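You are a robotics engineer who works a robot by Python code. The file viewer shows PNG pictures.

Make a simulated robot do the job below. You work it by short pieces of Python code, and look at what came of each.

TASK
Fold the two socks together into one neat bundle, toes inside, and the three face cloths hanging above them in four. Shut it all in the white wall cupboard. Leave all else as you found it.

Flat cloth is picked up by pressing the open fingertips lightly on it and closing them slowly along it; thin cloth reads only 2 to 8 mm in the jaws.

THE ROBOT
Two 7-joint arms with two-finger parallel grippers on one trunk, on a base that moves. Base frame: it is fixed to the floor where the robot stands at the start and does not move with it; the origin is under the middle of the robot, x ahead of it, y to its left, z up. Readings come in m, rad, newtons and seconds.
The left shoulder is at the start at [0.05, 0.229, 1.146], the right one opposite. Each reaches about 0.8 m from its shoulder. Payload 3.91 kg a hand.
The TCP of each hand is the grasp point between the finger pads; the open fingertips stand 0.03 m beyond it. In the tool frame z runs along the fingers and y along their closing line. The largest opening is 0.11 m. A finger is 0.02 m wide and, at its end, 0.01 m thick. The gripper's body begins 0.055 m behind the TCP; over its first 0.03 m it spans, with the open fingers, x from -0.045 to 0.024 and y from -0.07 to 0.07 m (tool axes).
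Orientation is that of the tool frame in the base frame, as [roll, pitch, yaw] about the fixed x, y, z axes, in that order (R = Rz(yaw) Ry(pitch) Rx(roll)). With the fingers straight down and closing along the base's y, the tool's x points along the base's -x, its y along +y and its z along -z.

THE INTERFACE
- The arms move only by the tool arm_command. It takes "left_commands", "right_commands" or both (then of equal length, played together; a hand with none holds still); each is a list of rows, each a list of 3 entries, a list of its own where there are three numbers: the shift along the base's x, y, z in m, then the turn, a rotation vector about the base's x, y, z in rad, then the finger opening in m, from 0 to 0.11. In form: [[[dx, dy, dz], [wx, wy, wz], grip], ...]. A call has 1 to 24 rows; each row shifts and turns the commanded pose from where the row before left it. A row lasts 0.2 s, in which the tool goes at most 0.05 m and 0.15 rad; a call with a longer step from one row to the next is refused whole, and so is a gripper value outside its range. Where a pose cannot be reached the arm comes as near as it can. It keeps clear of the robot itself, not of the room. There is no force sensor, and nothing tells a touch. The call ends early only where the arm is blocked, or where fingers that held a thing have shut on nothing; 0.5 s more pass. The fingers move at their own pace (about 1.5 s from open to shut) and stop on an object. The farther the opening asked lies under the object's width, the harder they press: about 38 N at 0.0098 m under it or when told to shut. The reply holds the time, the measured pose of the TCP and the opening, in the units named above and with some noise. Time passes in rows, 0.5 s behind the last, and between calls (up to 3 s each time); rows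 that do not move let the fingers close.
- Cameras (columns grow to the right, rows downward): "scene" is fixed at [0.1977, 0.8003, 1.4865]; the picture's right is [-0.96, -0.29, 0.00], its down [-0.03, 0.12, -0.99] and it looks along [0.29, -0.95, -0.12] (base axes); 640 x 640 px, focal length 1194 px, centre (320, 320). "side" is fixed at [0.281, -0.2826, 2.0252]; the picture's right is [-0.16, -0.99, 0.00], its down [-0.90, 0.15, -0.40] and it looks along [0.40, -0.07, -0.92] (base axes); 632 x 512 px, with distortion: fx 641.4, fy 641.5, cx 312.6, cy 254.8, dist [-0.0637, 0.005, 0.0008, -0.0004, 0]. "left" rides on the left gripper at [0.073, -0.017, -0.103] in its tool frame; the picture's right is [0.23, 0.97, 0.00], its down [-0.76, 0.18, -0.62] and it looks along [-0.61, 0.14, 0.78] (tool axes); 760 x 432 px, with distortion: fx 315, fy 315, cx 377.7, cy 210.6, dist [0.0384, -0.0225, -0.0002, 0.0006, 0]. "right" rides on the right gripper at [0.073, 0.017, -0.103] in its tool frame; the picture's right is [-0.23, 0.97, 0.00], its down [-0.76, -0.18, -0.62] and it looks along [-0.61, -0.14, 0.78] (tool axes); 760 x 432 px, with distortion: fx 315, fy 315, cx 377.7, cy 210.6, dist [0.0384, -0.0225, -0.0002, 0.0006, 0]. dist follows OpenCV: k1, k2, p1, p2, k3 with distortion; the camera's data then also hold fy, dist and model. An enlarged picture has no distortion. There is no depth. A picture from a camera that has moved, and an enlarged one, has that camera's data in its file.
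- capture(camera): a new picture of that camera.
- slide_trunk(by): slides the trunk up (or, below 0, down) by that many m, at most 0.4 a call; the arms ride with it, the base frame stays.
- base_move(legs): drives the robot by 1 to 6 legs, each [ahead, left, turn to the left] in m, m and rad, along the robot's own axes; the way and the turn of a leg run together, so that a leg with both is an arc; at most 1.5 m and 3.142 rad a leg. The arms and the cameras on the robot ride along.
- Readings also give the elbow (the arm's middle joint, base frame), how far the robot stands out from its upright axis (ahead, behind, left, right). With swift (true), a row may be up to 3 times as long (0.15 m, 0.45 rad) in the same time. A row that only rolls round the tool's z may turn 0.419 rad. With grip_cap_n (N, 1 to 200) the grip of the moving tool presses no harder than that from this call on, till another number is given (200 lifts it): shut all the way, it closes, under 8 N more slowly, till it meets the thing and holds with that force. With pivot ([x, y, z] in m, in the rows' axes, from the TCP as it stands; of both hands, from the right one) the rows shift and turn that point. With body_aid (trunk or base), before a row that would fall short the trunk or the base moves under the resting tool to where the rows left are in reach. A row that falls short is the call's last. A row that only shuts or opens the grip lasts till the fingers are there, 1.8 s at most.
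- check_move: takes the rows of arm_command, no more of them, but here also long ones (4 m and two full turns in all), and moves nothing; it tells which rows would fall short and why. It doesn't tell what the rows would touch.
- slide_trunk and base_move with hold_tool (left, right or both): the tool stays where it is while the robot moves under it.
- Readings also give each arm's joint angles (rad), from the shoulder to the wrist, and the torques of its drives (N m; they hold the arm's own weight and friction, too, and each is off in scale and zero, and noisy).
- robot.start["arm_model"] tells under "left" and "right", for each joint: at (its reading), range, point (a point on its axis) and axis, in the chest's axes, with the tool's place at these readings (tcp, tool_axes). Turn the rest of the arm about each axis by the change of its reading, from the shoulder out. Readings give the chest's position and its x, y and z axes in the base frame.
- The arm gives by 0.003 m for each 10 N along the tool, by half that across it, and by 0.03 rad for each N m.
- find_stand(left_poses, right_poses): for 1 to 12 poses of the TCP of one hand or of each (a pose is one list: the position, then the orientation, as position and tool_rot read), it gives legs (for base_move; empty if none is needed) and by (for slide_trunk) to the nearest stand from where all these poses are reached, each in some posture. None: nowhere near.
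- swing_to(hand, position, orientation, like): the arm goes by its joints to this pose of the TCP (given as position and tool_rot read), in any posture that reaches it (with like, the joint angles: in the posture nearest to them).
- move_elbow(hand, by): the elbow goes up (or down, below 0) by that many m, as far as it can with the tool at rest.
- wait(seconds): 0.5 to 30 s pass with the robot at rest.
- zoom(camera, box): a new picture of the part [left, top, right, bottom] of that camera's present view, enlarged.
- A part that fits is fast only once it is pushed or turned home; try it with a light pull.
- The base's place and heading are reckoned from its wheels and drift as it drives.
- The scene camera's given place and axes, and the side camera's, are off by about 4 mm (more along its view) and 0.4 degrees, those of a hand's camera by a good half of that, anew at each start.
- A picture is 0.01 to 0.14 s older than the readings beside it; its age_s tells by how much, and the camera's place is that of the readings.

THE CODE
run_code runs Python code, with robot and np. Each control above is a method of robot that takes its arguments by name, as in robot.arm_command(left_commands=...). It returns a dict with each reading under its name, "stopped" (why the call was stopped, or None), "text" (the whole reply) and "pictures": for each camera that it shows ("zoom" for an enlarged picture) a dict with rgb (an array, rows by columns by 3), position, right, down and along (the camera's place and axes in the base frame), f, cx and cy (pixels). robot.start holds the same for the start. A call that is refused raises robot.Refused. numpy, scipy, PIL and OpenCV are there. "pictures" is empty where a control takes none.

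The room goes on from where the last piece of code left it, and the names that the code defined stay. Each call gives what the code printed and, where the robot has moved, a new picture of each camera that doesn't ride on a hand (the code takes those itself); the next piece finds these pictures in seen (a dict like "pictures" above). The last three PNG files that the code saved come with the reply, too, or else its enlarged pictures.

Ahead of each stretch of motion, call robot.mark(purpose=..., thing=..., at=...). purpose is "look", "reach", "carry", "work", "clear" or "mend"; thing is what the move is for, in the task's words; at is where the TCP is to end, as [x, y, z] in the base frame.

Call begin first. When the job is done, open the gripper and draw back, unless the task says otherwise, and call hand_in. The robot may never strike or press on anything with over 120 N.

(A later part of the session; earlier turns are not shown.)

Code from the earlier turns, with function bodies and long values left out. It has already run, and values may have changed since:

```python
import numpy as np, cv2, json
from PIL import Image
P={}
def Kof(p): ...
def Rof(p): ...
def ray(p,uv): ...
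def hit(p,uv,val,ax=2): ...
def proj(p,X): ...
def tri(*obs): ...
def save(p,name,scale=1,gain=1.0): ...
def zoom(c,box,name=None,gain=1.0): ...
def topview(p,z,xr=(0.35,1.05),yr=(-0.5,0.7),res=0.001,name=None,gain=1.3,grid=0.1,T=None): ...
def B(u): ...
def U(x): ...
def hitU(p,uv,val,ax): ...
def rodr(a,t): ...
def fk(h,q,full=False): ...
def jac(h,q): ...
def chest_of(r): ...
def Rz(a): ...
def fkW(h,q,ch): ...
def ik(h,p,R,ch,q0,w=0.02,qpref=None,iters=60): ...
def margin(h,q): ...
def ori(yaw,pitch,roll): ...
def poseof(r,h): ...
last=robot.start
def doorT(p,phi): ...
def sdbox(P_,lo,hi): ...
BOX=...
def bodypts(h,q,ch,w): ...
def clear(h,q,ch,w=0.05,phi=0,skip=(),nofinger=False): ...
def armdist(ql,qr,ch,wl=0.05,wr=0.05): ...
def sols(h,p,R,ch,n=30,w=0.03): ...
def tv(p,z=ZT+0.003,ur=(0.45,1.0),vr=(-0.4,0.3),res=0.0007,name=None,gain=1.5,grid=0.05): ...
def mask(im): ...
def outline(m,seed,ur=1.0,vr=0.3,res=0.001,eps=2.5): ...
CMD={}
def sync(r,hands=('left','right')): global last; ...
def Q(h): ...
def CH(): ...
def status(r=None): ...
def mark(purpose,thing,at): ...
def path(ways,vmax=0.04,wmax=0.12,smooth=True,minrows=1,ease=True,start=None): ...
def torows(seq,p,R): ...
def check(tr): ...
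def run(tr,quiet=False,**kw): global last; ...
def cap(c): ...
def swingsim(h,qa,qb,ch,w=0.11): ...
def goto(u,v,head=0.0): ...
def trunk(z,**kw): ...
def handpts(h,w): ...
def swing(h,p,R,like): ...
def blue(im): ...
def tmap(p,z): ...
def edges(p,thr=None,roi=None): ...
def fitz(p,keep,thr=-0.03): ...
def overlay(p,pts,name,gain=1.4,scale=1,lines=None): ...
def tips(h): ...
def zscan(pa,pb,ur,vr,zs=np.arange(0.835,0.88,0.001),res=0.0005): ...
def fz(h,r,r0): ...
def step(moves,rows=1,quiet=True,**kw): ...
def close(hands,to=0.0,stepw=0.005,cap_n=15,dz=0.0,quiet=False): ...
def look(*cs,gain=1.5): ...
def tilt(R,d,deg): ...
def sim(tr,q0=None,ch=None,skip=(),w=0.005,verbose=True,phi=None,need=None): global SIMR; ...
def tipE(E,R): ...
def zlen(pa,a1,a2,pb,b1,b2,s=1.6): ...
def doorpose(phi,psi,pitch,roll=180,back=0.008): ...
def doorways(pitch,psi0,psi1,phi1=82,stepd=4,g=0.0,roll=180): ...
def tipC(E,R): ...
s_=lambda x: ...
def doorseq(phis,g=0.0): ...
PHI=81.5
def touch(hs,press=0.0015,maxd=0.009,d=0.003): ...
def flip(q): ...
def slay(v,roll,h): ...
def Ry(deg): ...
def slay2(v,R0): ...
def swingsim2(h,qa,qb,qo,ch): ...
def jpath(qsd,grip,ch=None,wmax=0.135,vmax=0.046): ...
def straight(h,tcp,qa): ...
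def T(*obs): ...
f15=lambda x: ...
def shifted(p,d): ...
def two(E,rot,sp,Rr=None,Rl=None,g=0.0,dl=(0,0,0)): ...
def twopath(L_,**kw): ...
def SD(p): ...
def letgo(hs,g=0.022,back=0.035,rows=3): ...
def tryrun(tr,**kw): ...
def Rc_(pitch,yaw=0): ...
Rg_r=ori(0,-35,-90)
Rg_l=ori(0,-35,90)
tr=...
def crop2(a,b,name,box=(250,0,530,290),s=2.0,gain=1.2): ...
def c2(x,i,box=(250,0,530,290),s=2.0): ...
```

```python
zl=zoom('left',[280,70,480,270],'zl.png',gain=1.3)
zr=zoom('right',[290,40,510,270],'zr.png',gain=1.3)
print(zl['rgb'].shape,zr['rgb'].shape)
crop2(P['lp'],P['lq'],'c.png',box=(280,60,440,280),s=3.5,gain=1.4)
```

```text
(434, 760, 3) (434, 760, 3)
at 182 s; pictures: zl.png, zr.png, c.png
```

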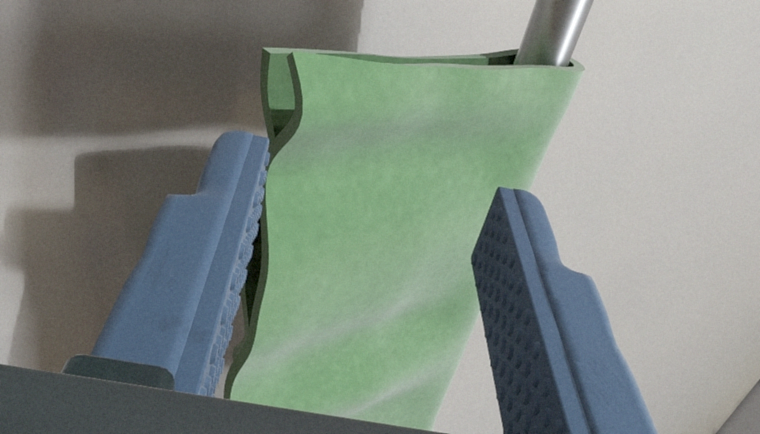

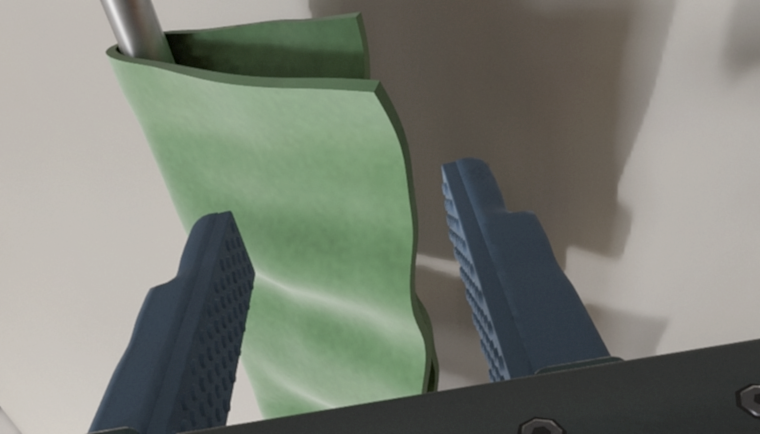

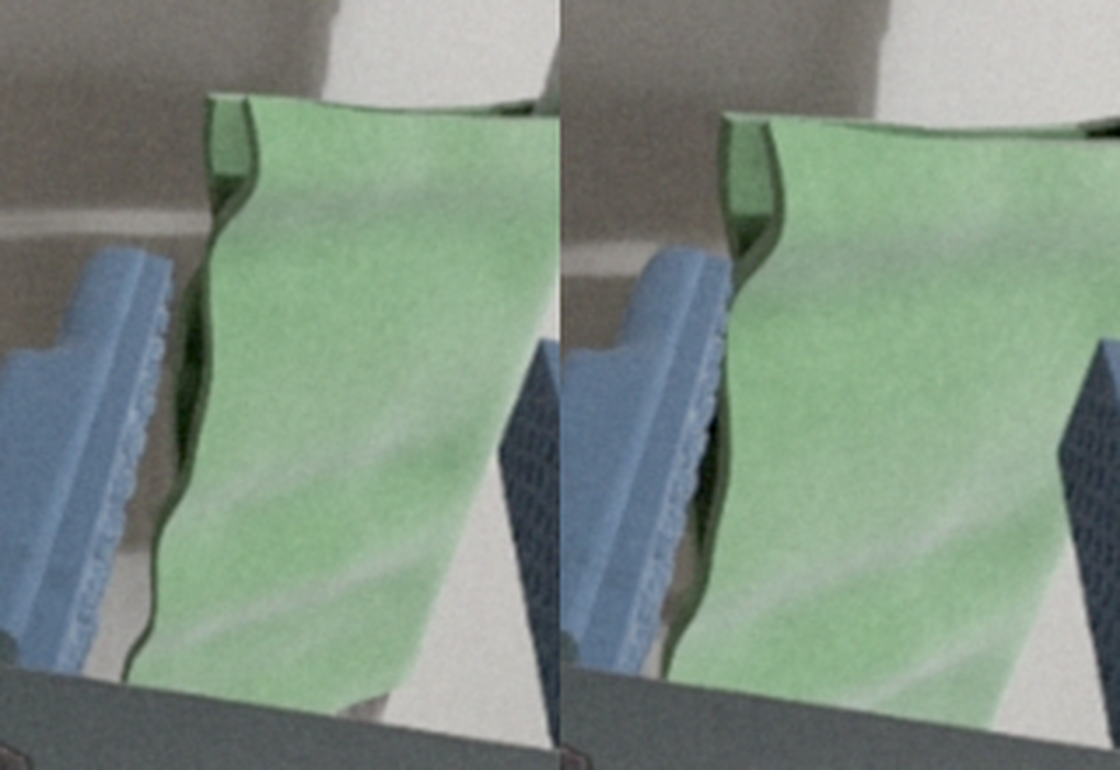

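```python
print(BOX.keys() if isinstance(BOX,dict) else BOX)
Er=np.array([0.851,0.267,1.183])
tr=path({'right':[(tipC([0.826,0.267,1.166],Rg_r),Rg_r,0.05),(tipC(Er,Rg_r),Rg_r,0.05)]},vmax=0.025)
sim(tr)
# front edge points from both right views
for nm,pp in(('rp',P['rp']),('rq',P['rq'])): print(nm,U(np.array(pp['position'])).round(3))
for nm,pp in(('lp',P['lp']),('lq',P['lq'])): print(nm,U(np.array(pp['position'])).round(3))
for uv in [(378,88),(400,125),(411,180),(413,250)]:
    print(uv,hitU(zr,uv,1.164,2).round(3))
```

```text
dict_keys(['dresser', 'knobs', 'cbot', 'ctop', 'cleft', 'cright', 'rwall', 'bwall', 'bottle', 'rail', 'cback'])
 sim right 4 rows err 0.0 margin 0.72 clear (-0.002, 'bottle:body', 1) dq 0.08 q [ 1.67  0.41 -1.69  1.41 -0.62 -1.15  0.41] elb [0.49 0.03 1.08]
 arms (0.101, 'body-body', 0)
rp [0.657 0.193 1.036]
rq [0.701 0.193 1.062]
lp [0.658 0.551 1.035]
lq [0.705 0.536 1.074]
(378, 88) [0.844 0.249 1.164]
(400, 125) [0.852 0.263 1.164]
(411, 180) [0.852 0.282 1.164]
(413, 250) [0.846 0.306 1.164]
at 182 s; pictures: none, as the robot has not moved
```

```python
print(BOX['bottle']); print([k for k in P])
look('side',gain=1.3)
```

```text
([0.785, 0.31, 0.85], [0.86, 0.39, 1.072])
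['scene', 'side', 'left', 'right', 'left1', 'right1', 'r2', 'r3', 'l3', 'r4', 'l4', 'right_', 'left_', 'rs', 'ls', 'lp', 'rp', 'lq', 'rq', 'r_a', 'l_a', 'scene_']
at 182 s; pictures: side1.png
```

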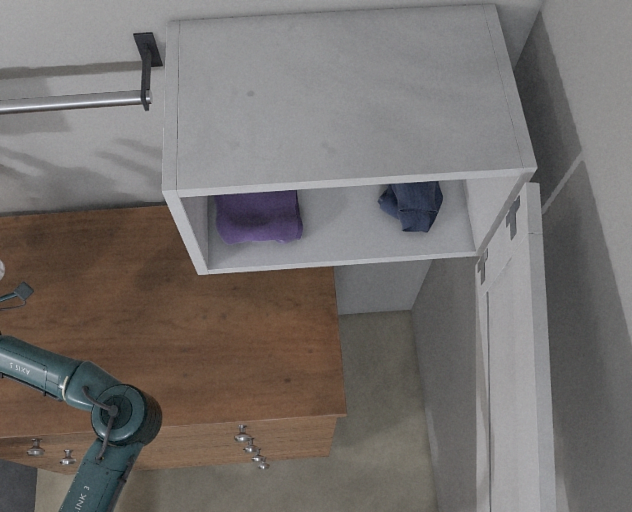

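```python
ims=[]
bp=[[0.825,0.35,1.066],[0.825,0.35,0.86],[0.825,0.31,1.066],[0.825,0.39,1.066]]
for k in ['left','left1','l3','l4','ls','rs','l_a','r_a']:
    overlay(P[k],bp,'t.png'); im=np.array(Image.open('t.png')); cv2.putText(im,k,(10,30),0,1,(255,0,0),2); ims.append(im[:432,:760])
Image.fromarray(np.vstack([np.hstack(ims[i:i+2]) for i in range(0,8,2)])).save('m.png')
import os; os.remove('t.png')
```

```text
at 182 s; pictures: m.png
```

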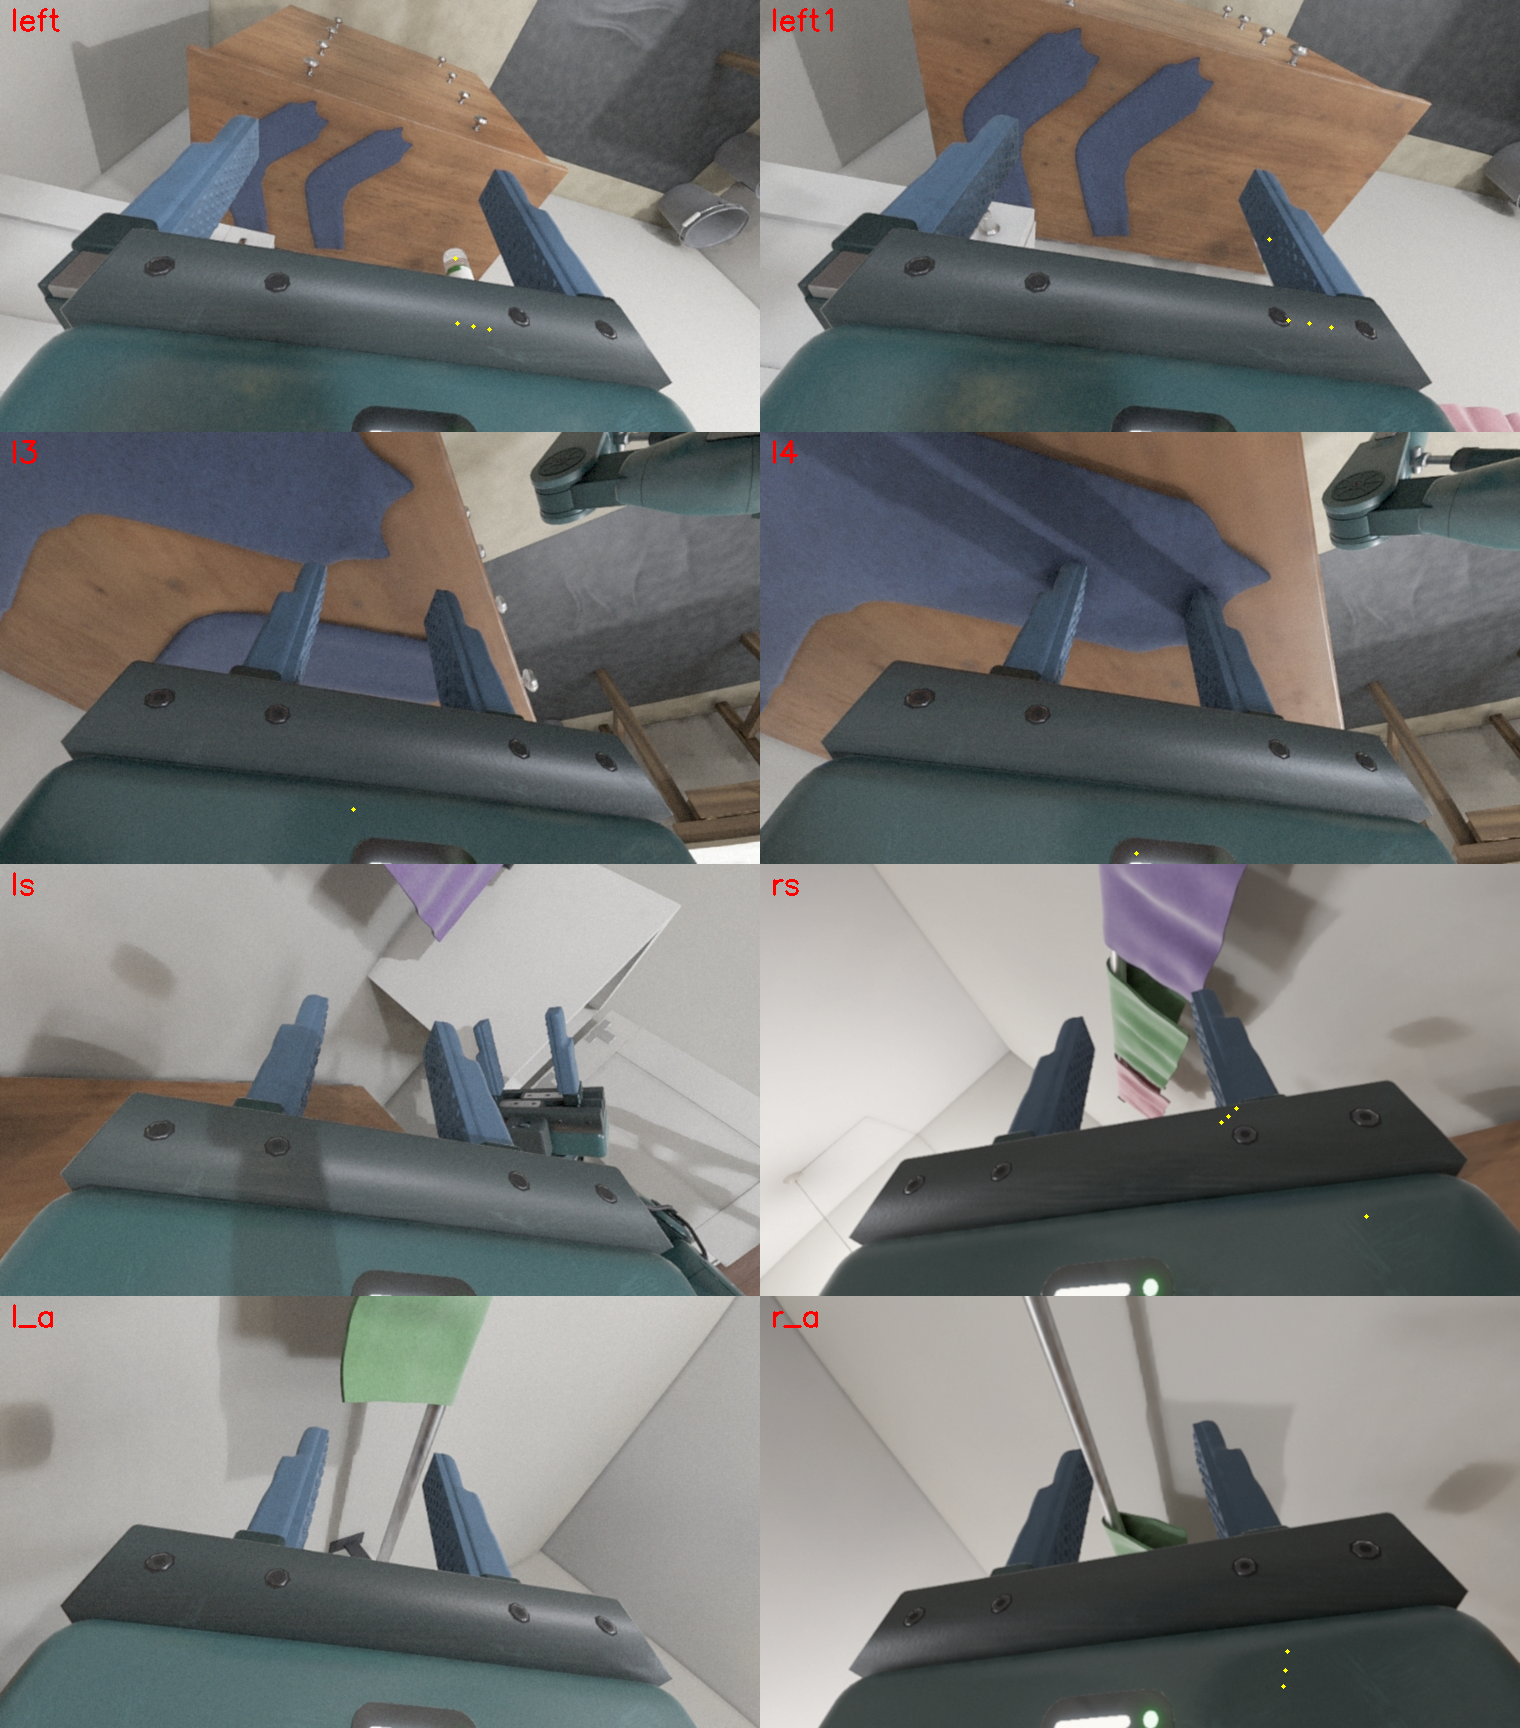

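```python
zs=zoom('side',[0,220,80,320],'zs.png',gain=1.3)
print(hitU(zs,(60,230),0.95,2))
for rot in (0,6,10):
    R_=Ry(rot)@Rg_r
    tr=path({'right':[(tipC([0.824,0.264,1.171],R_),R_,0.05),(tipC([0.853,0.265,1.182],R_),R_,0.05)]},vmax=0.025)
    sim(tr)
```

```text
[0.7981 0.2849 0.95  ]
 sim right 4 rows err 0.0 margin 0.72 clear (0.0, 'bottle:body', 3) dq 0.09 q [ 1.67  0.41 -1.69  1.41 -0.62 -1.15  0.42] elb [0.49 0.03 1.08]
 arms (0.102, 'body-body', 0)
 sim right 4 rows err 0.0 margin 0.73 clear (0.0, 'bottle:body', 3) dq 0.11 q [ 1.69  0.43 -1.67  1.46 -0.47 -1.12  0.32] elb [0.49 0.02 1.08]
 arms (0.102, 'body-body', 0)
 sim right 4 rows err 0.0 margin 0.73 clear (0.003, 'bottle:body', 3) dq 0.17 q [ 1.71  0.44 -1.65  1.5  -0.37 -1.1   0.25] elb [0.49 0.02 1.09]
 arms (0.102, 'body-body', 0)
at 182 s; pictures: zs.png
```

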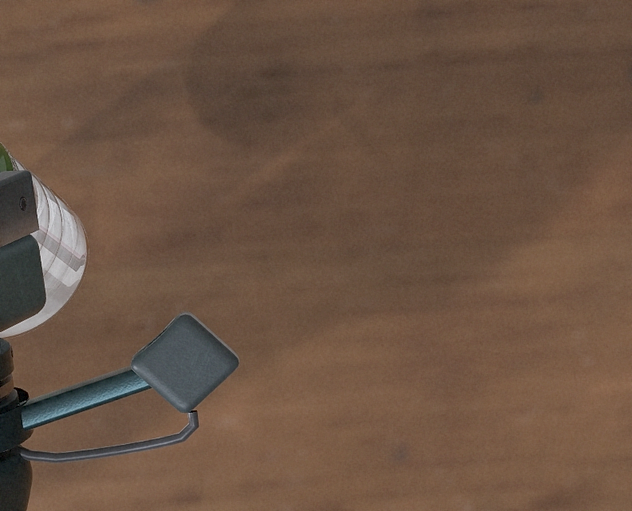

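```python
print(hitU(SD(zs) if False else zs,(86,260),0.865,2))
R_=Ry(8)@Rg_r
tr=path({'right':[(tipC([0.825,0.264,1.170],R_),R_,0.05),(tipC([0.857,0.265,1.184],R_),R_,0.05)]},vmax=0.025)
sim(tr,need=0.0)
mark('reach','green face cloth',tr['right'][-1][0])
run(tr)
zr=zoom('right',[270,40,520,270],'zr.png',gain=1.3)
```

```text
[0.8235 0.316  0.865 ]
 sim right 4 rows err 0.0 margin 0.73 clear (0.001, 'bottle:body', 3) dq 0.14 q [ 1.71  0.43 -1.66  1.46 -0.42 -1.1   0.29] elb [0.49 0.02 1.09]
 arms (0.102, 'body-body', 0)
t 183.4 stopped None chest [0.15  0.361 1.05 ] -0.002
  left [0.7806 0.4626 1.1476] cmd-meas [-0.0002 -0.0006  0.0002] [0.    0.004 0.004] w 0.0482 q [ 1.37  0.5  -1.34  1.65 -0.78 -1.11  0.15] elb [0.48 0.72 1.  ] tau [12.9, 0.25, 10.3, 0.25, -0.65, -0.05, -0.02]
  right [0.8309 0.2651 1.1707] cmd-meas [-0.0007 -0.0001 -0.0003] [-0.004 -0.003  0.002] w 0.0508 q [ 1.71  0.43 -1.67  1.46 -0.41 -1.1   0.29] elb [0.49 0.02 1.09] tau [14.75, -0.77, 9.1, -0.52, -0.73, -0.22, -0.03]
at 183 s; pictures: scene, side, zr.png
```

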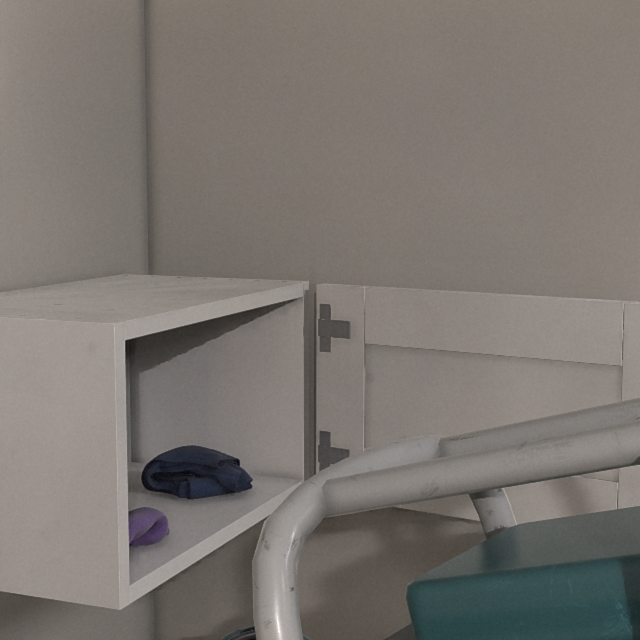

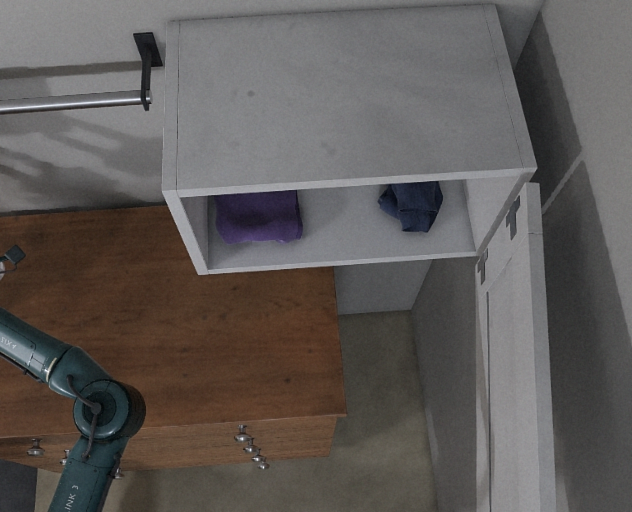

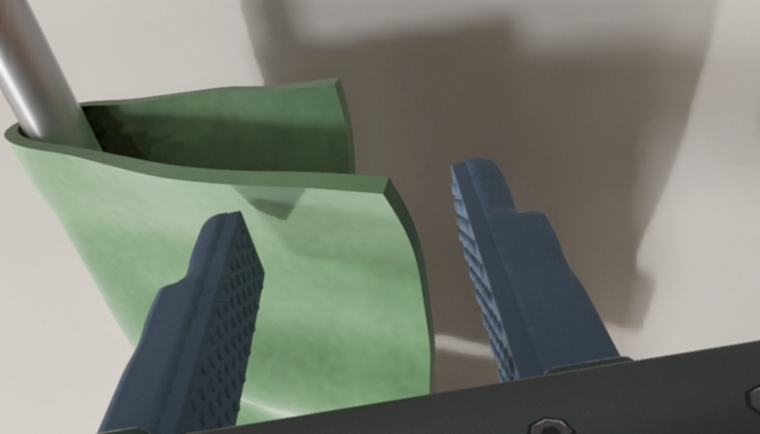

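```python
zr2=zr
X,e=T((P['rp'],c2((294,122),0)),(P['rq'],c2((856,175),1)),(zr2,(386,185))); print(X,e)
tp,R=poseof(last,'right'); print('corner in tool',(R.T@(X-tp)).round(4))
X,e=T((P['rp'],c2((278,62),0)),(P['rq'],c2((836,96),1)),(zr2,(336,82))); print(X,e,(R.T@(X-tp)).round(4))
# where would the hem be if at tool x=0 (finger centre)?
for uv in[(410,230),(425,280),(431,340)]:
    X=hitU(zr2,uv,1.164,2); print(uv,X.round(3),(R.T@(X-tp)).round(4))
```

```text
[0.8491 0.2498 1.168 ] [0.0011, 0.0008, 0.0016]
corner in tool [0.0152 0.0106 0.015 ]
[0.8823 0.2381 1.1941] [0.0007, 0.0005, 0.0009] [0.0267 0.0022 0.0565]
(410, 230) [0.851 0.261 1.164] [0.0043 0.015  0.0149]
(425, 280) [0.854 0.277 1.164] [-0.0116  0.0162  0.0171]
(431, 340) [0.851 0.294 1.164] [-0.0286  0.0149  0.0144]
at 183 s; pictures: none, as the robot has not moved
```

```python
mark('work','green face cloth',tipC([0.785,0.268,1.225],R_))
close(['right'],stepw=0.009,cap_n=15,quiet=True); print(last['right_gripper_width'])
tr=path({'right':[(tipC([0.822,0.266,1.197],R_),R_,0.0),(tipC([0.785,0.268,1.225],R_),R_,0.0)]},vmax=0.025)
sim(tr,need=0.0)
run(tr)
P['lp']=cap('left')
zl=zoom('left',[250,50,500,280],'zl.png',gain=1.3); zr=zoom('right',[250,40,520,270],'zr.png',gain=1.3)
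```

```text
0.0028
 sim right 5 rows err 0.0 margin 0.75 clear (0.006, 'bottle:body', 0) dq 0.09 q [ 1.8   0.53 -1.62  1.76 -0.28 -1.25  0.13] elb [ 0.47 -0.01  1.11]
 arms (0.105, 'body-body', 4)
t 188.1 stopped None chest [0.15  0.361 1.049] -0.002
  left [0.7806 0.4627 1.1476] cmd-meas [-0.0001 -0.0007  0.0002] [-0.002  0.004  0.004] w 0.0482 q [ 1.37  0.51 -1.34  1.65 -0.78 -1.11  0.15] elb [0.48 0.72 1.  ] tau [13.03, -0.06, 10.22, 0.48, -0.56, -0.03, -0.06]
  right [0.7584 0.2683 1.2113] cmd-meas [-0.0001 -0.0003  0.0001] [-0.003 -0.003  0.004] w 0.0028 q [ 1.81  0.52 -1.62  1.76 -0.27 -1.26  0.13] elb [ 0.47 -0.01  1.11] tau [13.19, -1.23, 9.25, -0.93, -0.84, -0.19, -0.07]
at 188 s; pictures: scene, side, zl.png, zr.png
```

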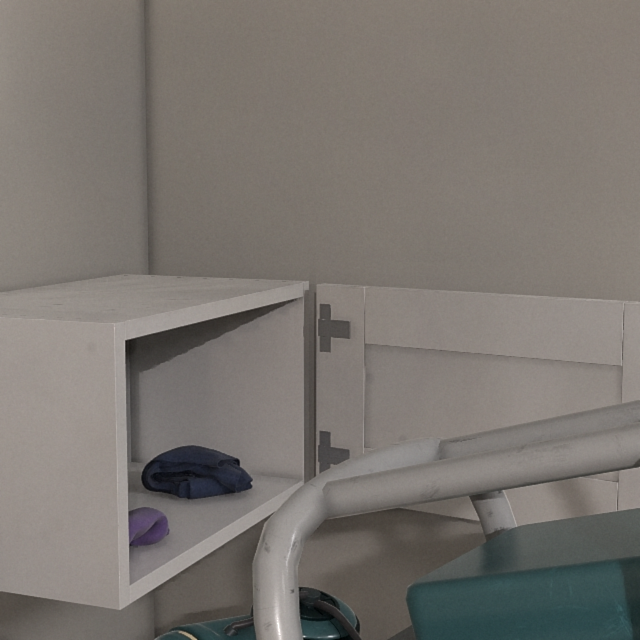

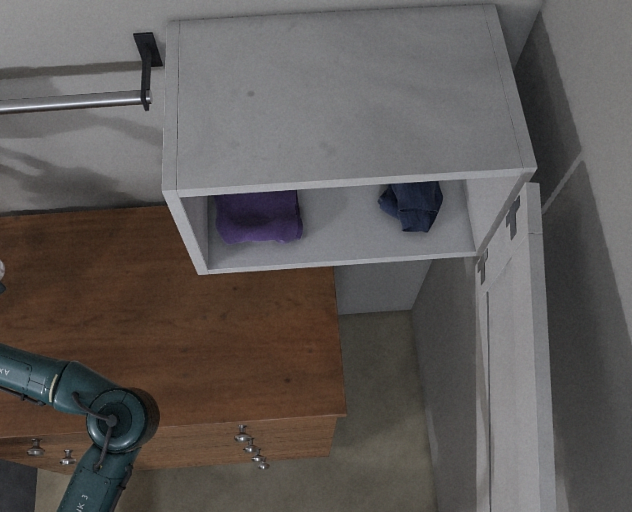

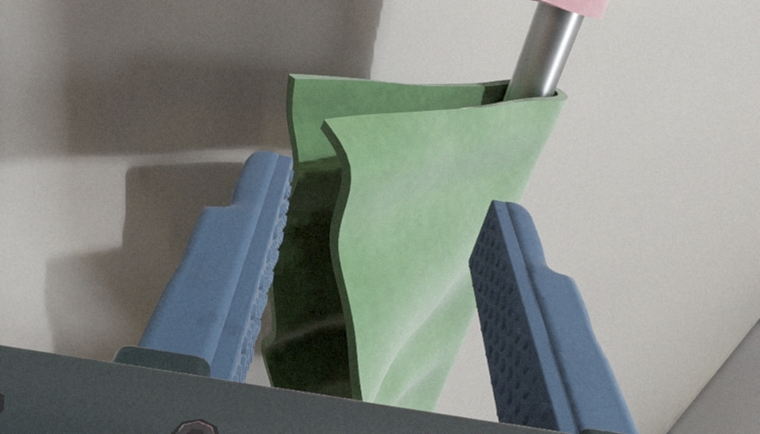

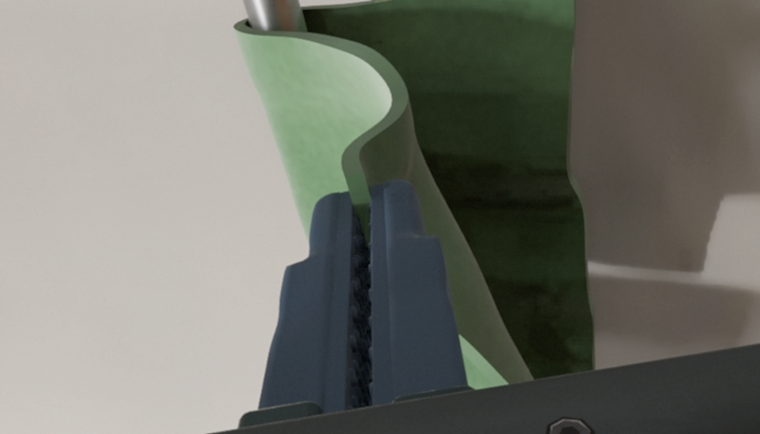

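```python
zl1=zl
for z in(1.185,1.19,1.195): X=hitU(zl1,(325,121),z,2); print(X.round(3),np.linalg.norm(X[[0,2]]-[0.875,1.305]))
print(hitU(zl1,(291,77),1.1855,2))
```

```text
[0.866 0.455 1.185] 0.12030624468072362
[0.874 0.451 1.19 ] 0.11500752477343025
[0.881 0.448 1.195] 0.11016066493715326
[0.8927 0.4591 1.1855]
at 188 s; pictures: none, as the robot has not moved
```

```python
Rl_=Ry(5)@Rg_l
tr=path({'left':[(tipC([0.838,0.443,1.185],Rl_),Rl_,0.05)]},vmax=0.025)
sim(tr,need=0.005)
mark('reach','green face cloth',tipC([0.868,0.437,1.203],Rl_))
run(tr)
zl2=zoom('left',[250,50,500,280],'zl.png',gain=1.3)
```

```text
sim left 2 rows err 0.0 margin 0.81 clear (0.011, 'bottle:body', 1) dq 0.08 q [ 1.44  0.41 -1.31  1.52 -0.62 -1.05  0.07] elb [0.49 0.69 1.02]
 arms (0.084, 'body-body', 1)
t 189.3 stopped None chest [0.15  0.361 1.047] -0.002
  left [0.8123 0.4435 1.1698] cmd-meas [-0.0003 -0.0005  0.0002] [0.    0.003 0.004] w 0.0482 q [ 1.46  0.41 -1.33  1.52 -0.61 -1.05  0.08] elb [0.49 0.69 1.02] tau [13.92, 0.0, 10.05, 0.14, -0.65, -0.03, -0.08]
  right [0.7582 0.2687 1.2116] cmd-meas [ 0.0001 -0.0007 -0.0002] [-0.002 -0.001  0.002] w 0.0028 q [ 1.81  0.52 -1.62  1.76 -0.27 -1.26  0.13] elb [ 0.47 -0.01  1.11] tau [13.71, -0.87, 9.16, -1.24, -0.75, -0.16, -0.01]
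at 189 s; pictures: scene, side, zl.png
```

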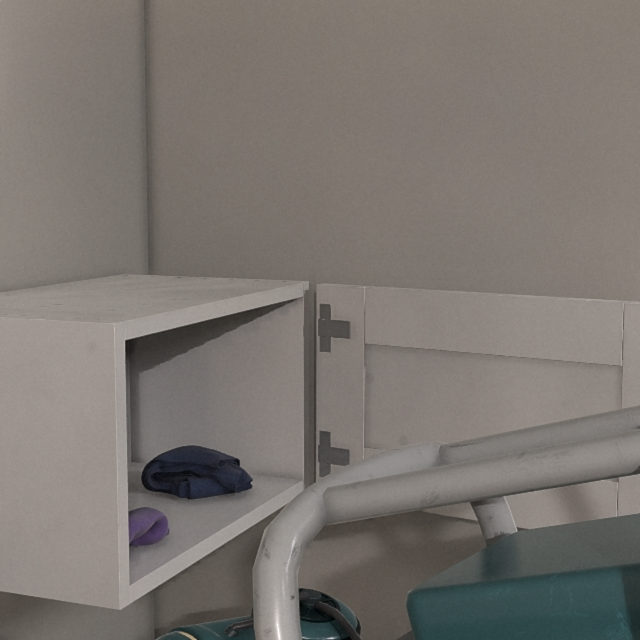

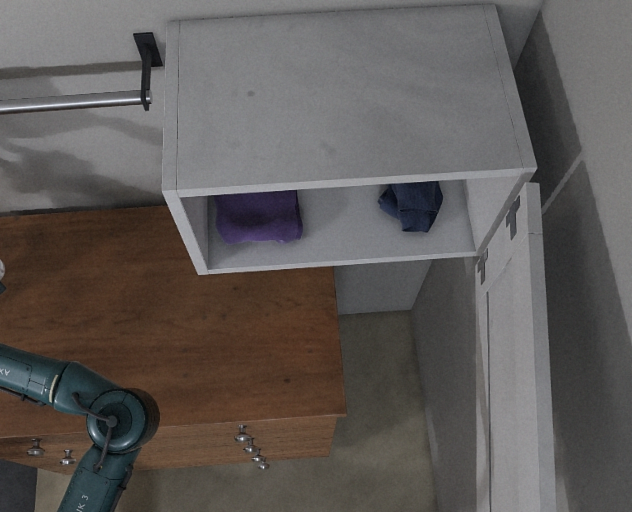

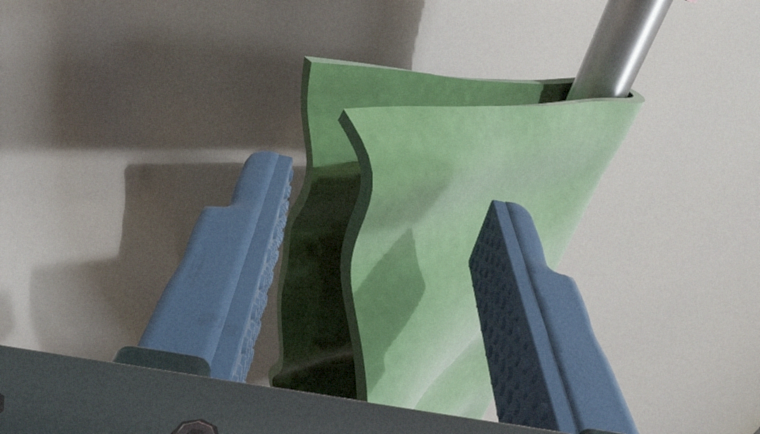

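```python
tp,R=poseof(last,'left')
for nm,a,b in[('F',(325,121),(342,112)),('B',(291,77),(307,60)),('Fbulge',(346,180),(366,180)),('Fdip',(335,238),(347,262))]:
    X,e=T((zl1,a),(zl2,b)); print(nm,X,e,(R.T@(X-tp)).round(4))
print(R.round(2))
for uv in[(342,112),(357,140),(366,180),(358,215),(347,262),(355,330)]:
    print(uv,[hitU(zl2,uv,z,2).round(3) for z in(1.185,1.19)])
```

```text
F [0.8637 0.4564 1.1832] [0.0, 0.0] [ 0.0131 -0.0142  0.0511]
B [0.8951 0.4581 1.1869] [0.0, 0.0] [ 0.0149 -0.0268  0.0801]
Fbulge [0.8437 0.4467 1.1815] [0.0009, 0.0009] [ 0.0033 -0.0057  0.033 ]
Fdip [0.8366 0.4285 1.1765] [0.0004, 0.0004] [-0.0149 -0.0064  0.0244]
[[ 0.   -0.5   0.86]
 [ 1.    0.   -0.  ]
 [ 0.    0.86  0.5 ]]
(342, 112) [array([0.867, 0.455, 1.185]), array([0.875, 0.451, 1.19 ])]
(357, 140) [array([0.857, 0.452, 1.185]), array([0.864, 0.448, 1.19 ])]
(366, 180) [array([0.848, 0.445, 1.185]), array([0.856, 0.44 , 1.19 ])]
(358, 215) [array([0.848, 0.434, 1.185]), array([0.856, 0.429, 1.19 ])]
(347, 262) [array([0.848, 0.418, 1.185]), array([0.855, 0.412, 1.19 ])]
(355, 330) [array([0.836, 0.402, 1.185]), array([0.843, 0.395, 1.19 ])]
at 189 s; pictures: none, as the robot has not moved
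```

```python
tr=path({'left':[(tipC([0.864,0.440,1.202],Rl_),Rl_,0.05)]},vmax=0.02)
sim(tr,need=0.005)
run(tr,quiet=True)
zl3=zoom('left',[250,50,500,280],'zl0.png',gain=1.3)
tp,R=poseof(last,'left')
X,e=T((zl1,(325,121)),(zl2,(342,112))); print((R.T@(X-tp)).round(4))
close(['left'],stepw=0.009,cap_n=15)
zl=zoom('left',[250,50,500,280],'zl.png',gain=1.3)
```

```text
sim left 2 rows err 0.0 margin 0.75 clear (0.01, 'bottle:body', 0) dq 0.07 q [ 1.51  0.35 -1.32  1.37 -0.6  -0.98  0.1 ] elb [0.5  0.68 1.03]
 arms (0.081, 'body-body', 1)
[ 0.016  -0.0159  0.0201]
t 199.0 stopped None chest [0.15  0.361 1.047] -0.002
  left [0.8384 0.4401 1.1872] cmd-meas [-0.0004 -0.0001 -0.0002] [ 0.003 -0.003 -0.003] w 0.0036 q [ 1.5   0.35 -1.31  1.37 -0.6  -0.98  0.09] elb [0.5  0.68 1.03] tau [14.42, 0.07, 9.74, 0.36, -0.59, -0.05, -0.02]
  right [0.7583 0.2685 1.2113] cmd-meas [-0.0001 -0.0005  0.0001] [-0.002 -0.003  0.002] w 0.0028 q [ 1.81  0.52 -1.62  1.76 -0.27 -1.26  0.13] elb [ 0.47 -0.01  1.11] tau [13.57, -0.87, 9.02, -1.4, -0.75, -0.12, -0.02]
at 199 s; pictures: scene, side, zl0.png, zl.png
```

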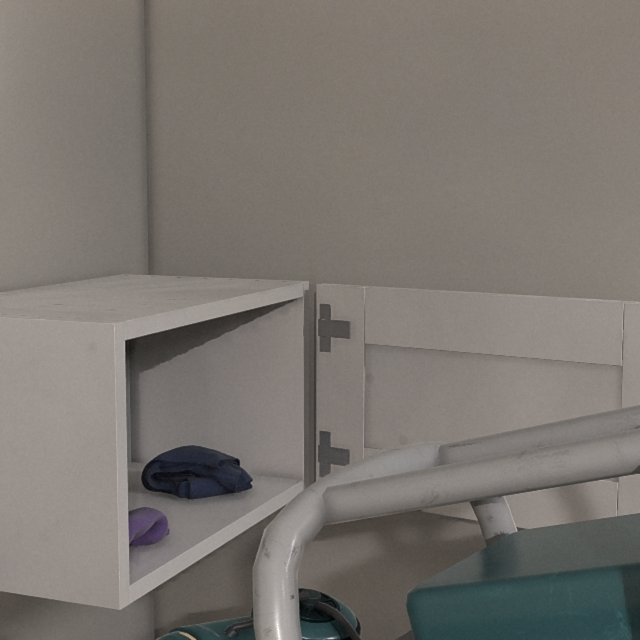

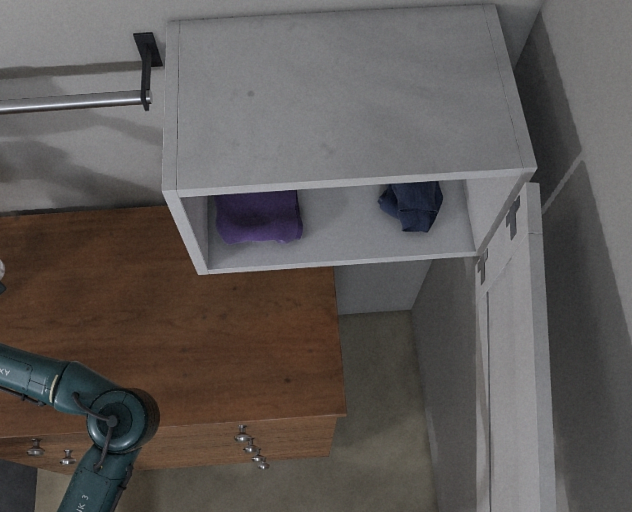

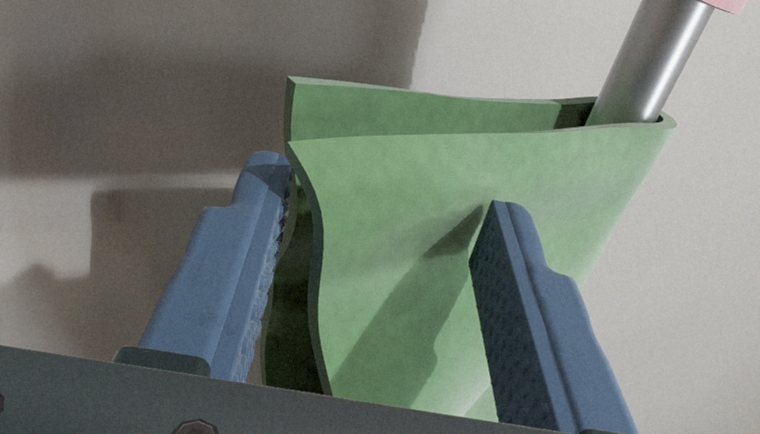

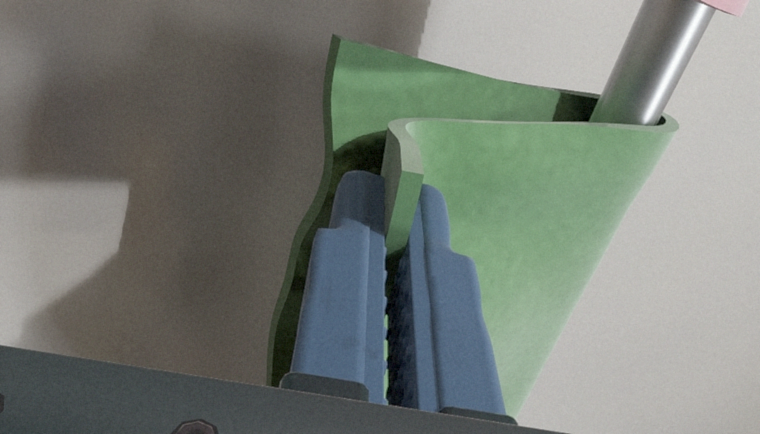

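```python
L_=[two([0.775,0.266,1.24],14,0.181,dl=(0.028,0,-0.014)),
    two([0.735,0.263,1.275],32,0.187),
    two([0.675,0.260,1.292],48,0.192),
    two([0.632,0.256,1.277],60,0.196),
    two([0.632,0.247,1.222],70,0.198),
    two([0.642,0.238,1.17],76,0.198)]
tr=twopath(L_,vmax=0.028)
sim(tr,need=0.005)
mark('carry','green face cloth',tr['right'][-1][0])
run(tr)
look('left','right',gain=1.3)
```

```text
sim right 15 rows err 0.0 margin 0.25 clear (0.073, 'bottle:body', 0) dq 0.19 q [ 2.11  0.61 -1.29  1.85  1.35 -1.73 -0.38] elb [ 0.42 -0.03  1.19]
 sim left 15 rows err 0.0 margin 0.0 clear (0.022, 'bottle:body', 0) dq 0.18 q [ 1.88  0.37 -1.    1.79  1.11 -1.99 -0.4 ] elb [0.48 0.69 1.15]
 arms (0.084, 'body-body', 0)
t 202.5 stopped None chest [0.15  0.361 1.05 ] -0.002
  left [0.6191 0.4367 1.1888] cmd-meas [ 0.0003 -0.0007  0.0009] [ 0.003  0.003 -0.004] w 0.0036 q [ 2.09  0.47 -1.28  1.8   1.31 -1.77 -0.3 ] elb [0.45 0.71 1.2 ] tau [9.49, 0.37, 8.49, -2.75, -0.7, 0.2, 0.06]
  right [0.6198 0.2388 1.1892] cmd-meas [-0.0005 -0.0008  0.0005] [-0.002  0.    -0.003] w 0.0028 q [ 2.1   0.61 -1.28  1.86  1.34 -1.73 -0.38] elb [ 0.43 -0.03  1.19] tau [10.86, -1.36, 6.85, -3.29, -0.61, 0.16, 0.01]
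at 203 s; pictures: scene, side, left1.png, right1.png
```

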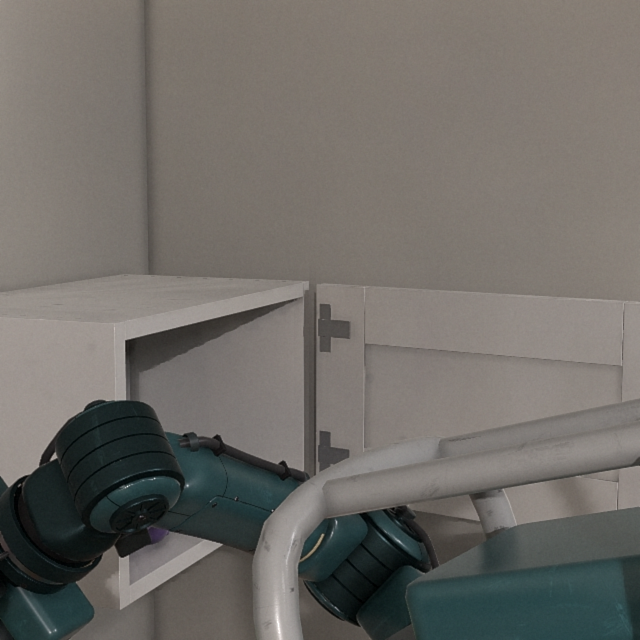

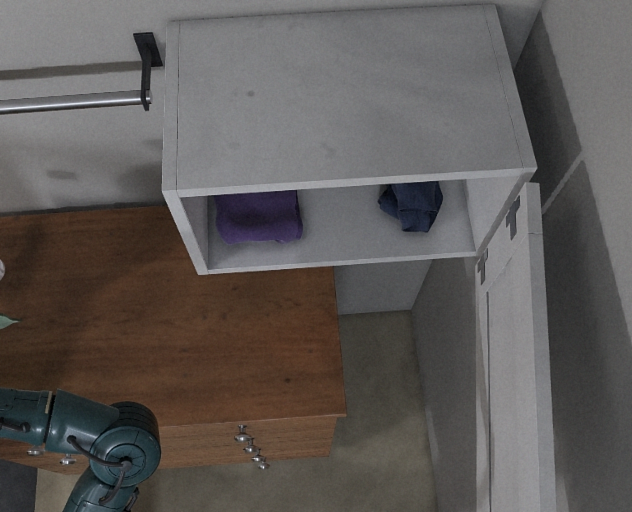

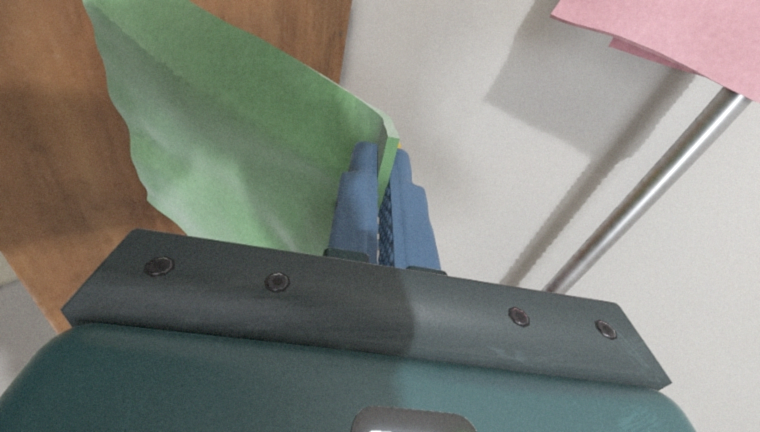

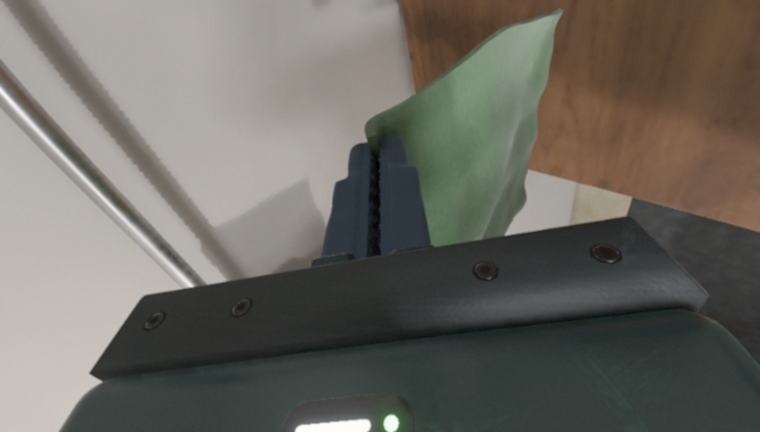

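```python
ch2=(np.array([0.15,0.14,CH()[0][2]]),0.0)
print([clear(h,Q(h),ch2,0.0,PHI) for h in('left','right')])
mark('carry','green face cloth',CMD['right'][0]+[0,-0.22,0])
goto(0.15,0.14)
look('left','right',gain=1.3)
zs=zoom('side',[0,220,220,420],'zs.png',gain=1.3)
```

```text
[(0.154, 'trunk:fore'), (0.123, 'cleft:finger')]
t 205.6 stopped None chest [0.15  0.143 1.05 ] -0.007
  left [0.6192 0.2172 1.1891] cmd-meas [0. 0. 0.] [0. 0. 0.] w 0.0036 q [ 2.09  0.47 -1.28  1.8   1.3  -1.77 -0.3 ] elb [0.45 0.49 1.2 ] tau [9.58, 0.98, 8.44, -2.97, -0.58, 0.25, -0.02]
  right [0.6184 0.0196 1.1899] cmd-meas [0. 0. 0.] [0. 0. 0.] w 0.0028 q [ 2.1   0.61 -1.28  1.86  1.34 -1.73 -0.38] elb [ 0.42 -0.25  1.19] tau [10.73, -1.56, 6.69, -3.54, -0.63, 0.13, 0.03]
at 206 s; pictures: scene, side, left1.png, right1.png, zs.png
```

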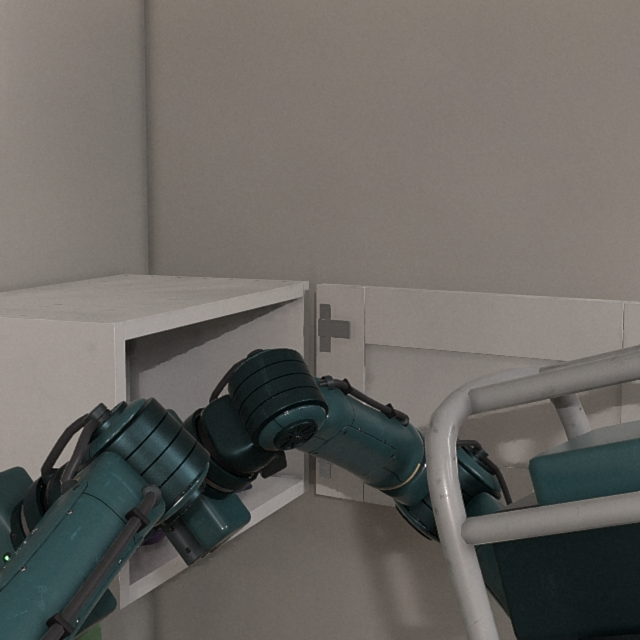

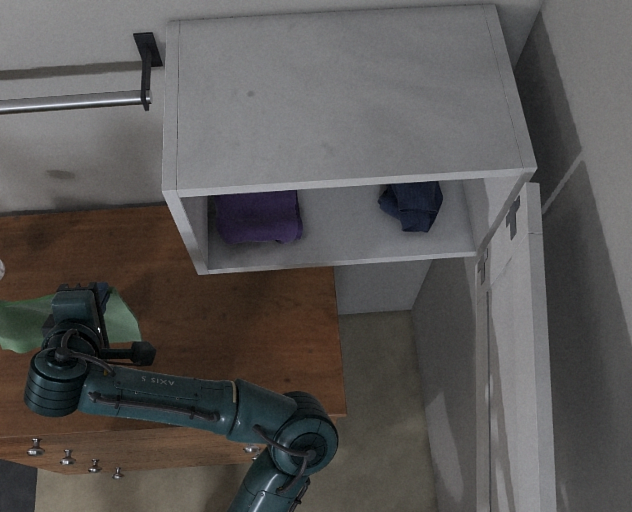

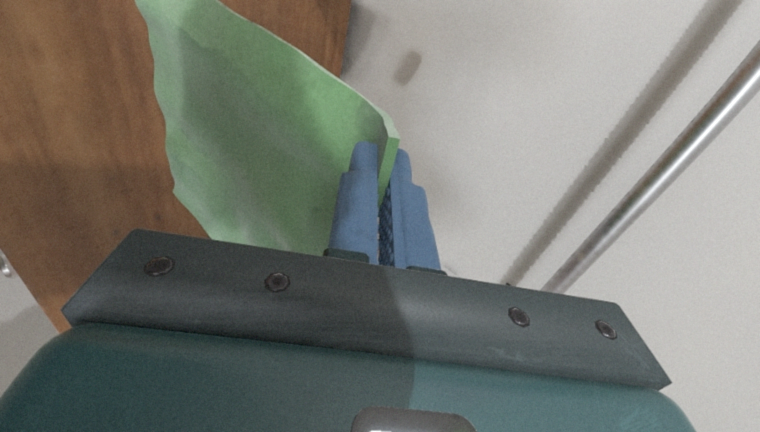

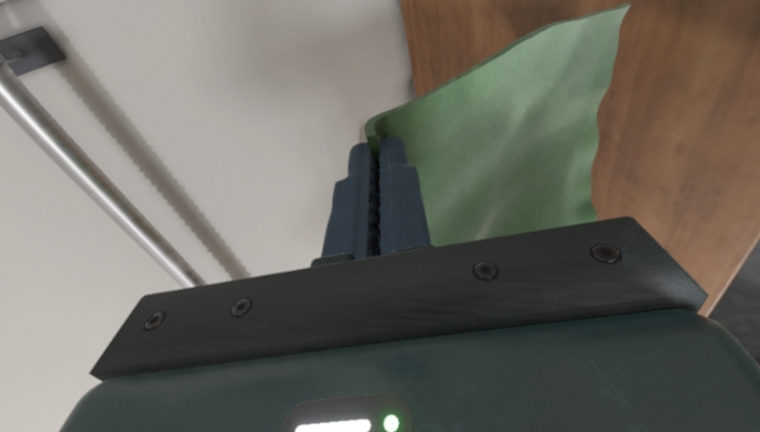

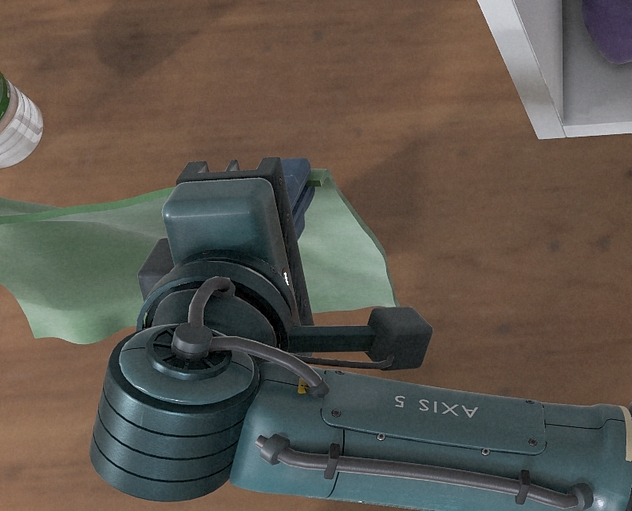

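```python
print(T((P['right_'],(628,6)),(SD(zs),(398,305))))
look('left','right',gain=1.3); zs=zoom('side',[0,220,220,420],'zs.png',gain=1.3)
print(tipE(*CMD['right']) if True else 0, tipE(*CMD['left']))
```

```text
(array([0.6402, 0.0256, 0.9014]), [0.0046, 0.0046])
[0.5958 0.0196 1.2096] [0.5964 0.2173 1.2087]
at 208 s; pictures: left1.png, right1.png, zs.png
```

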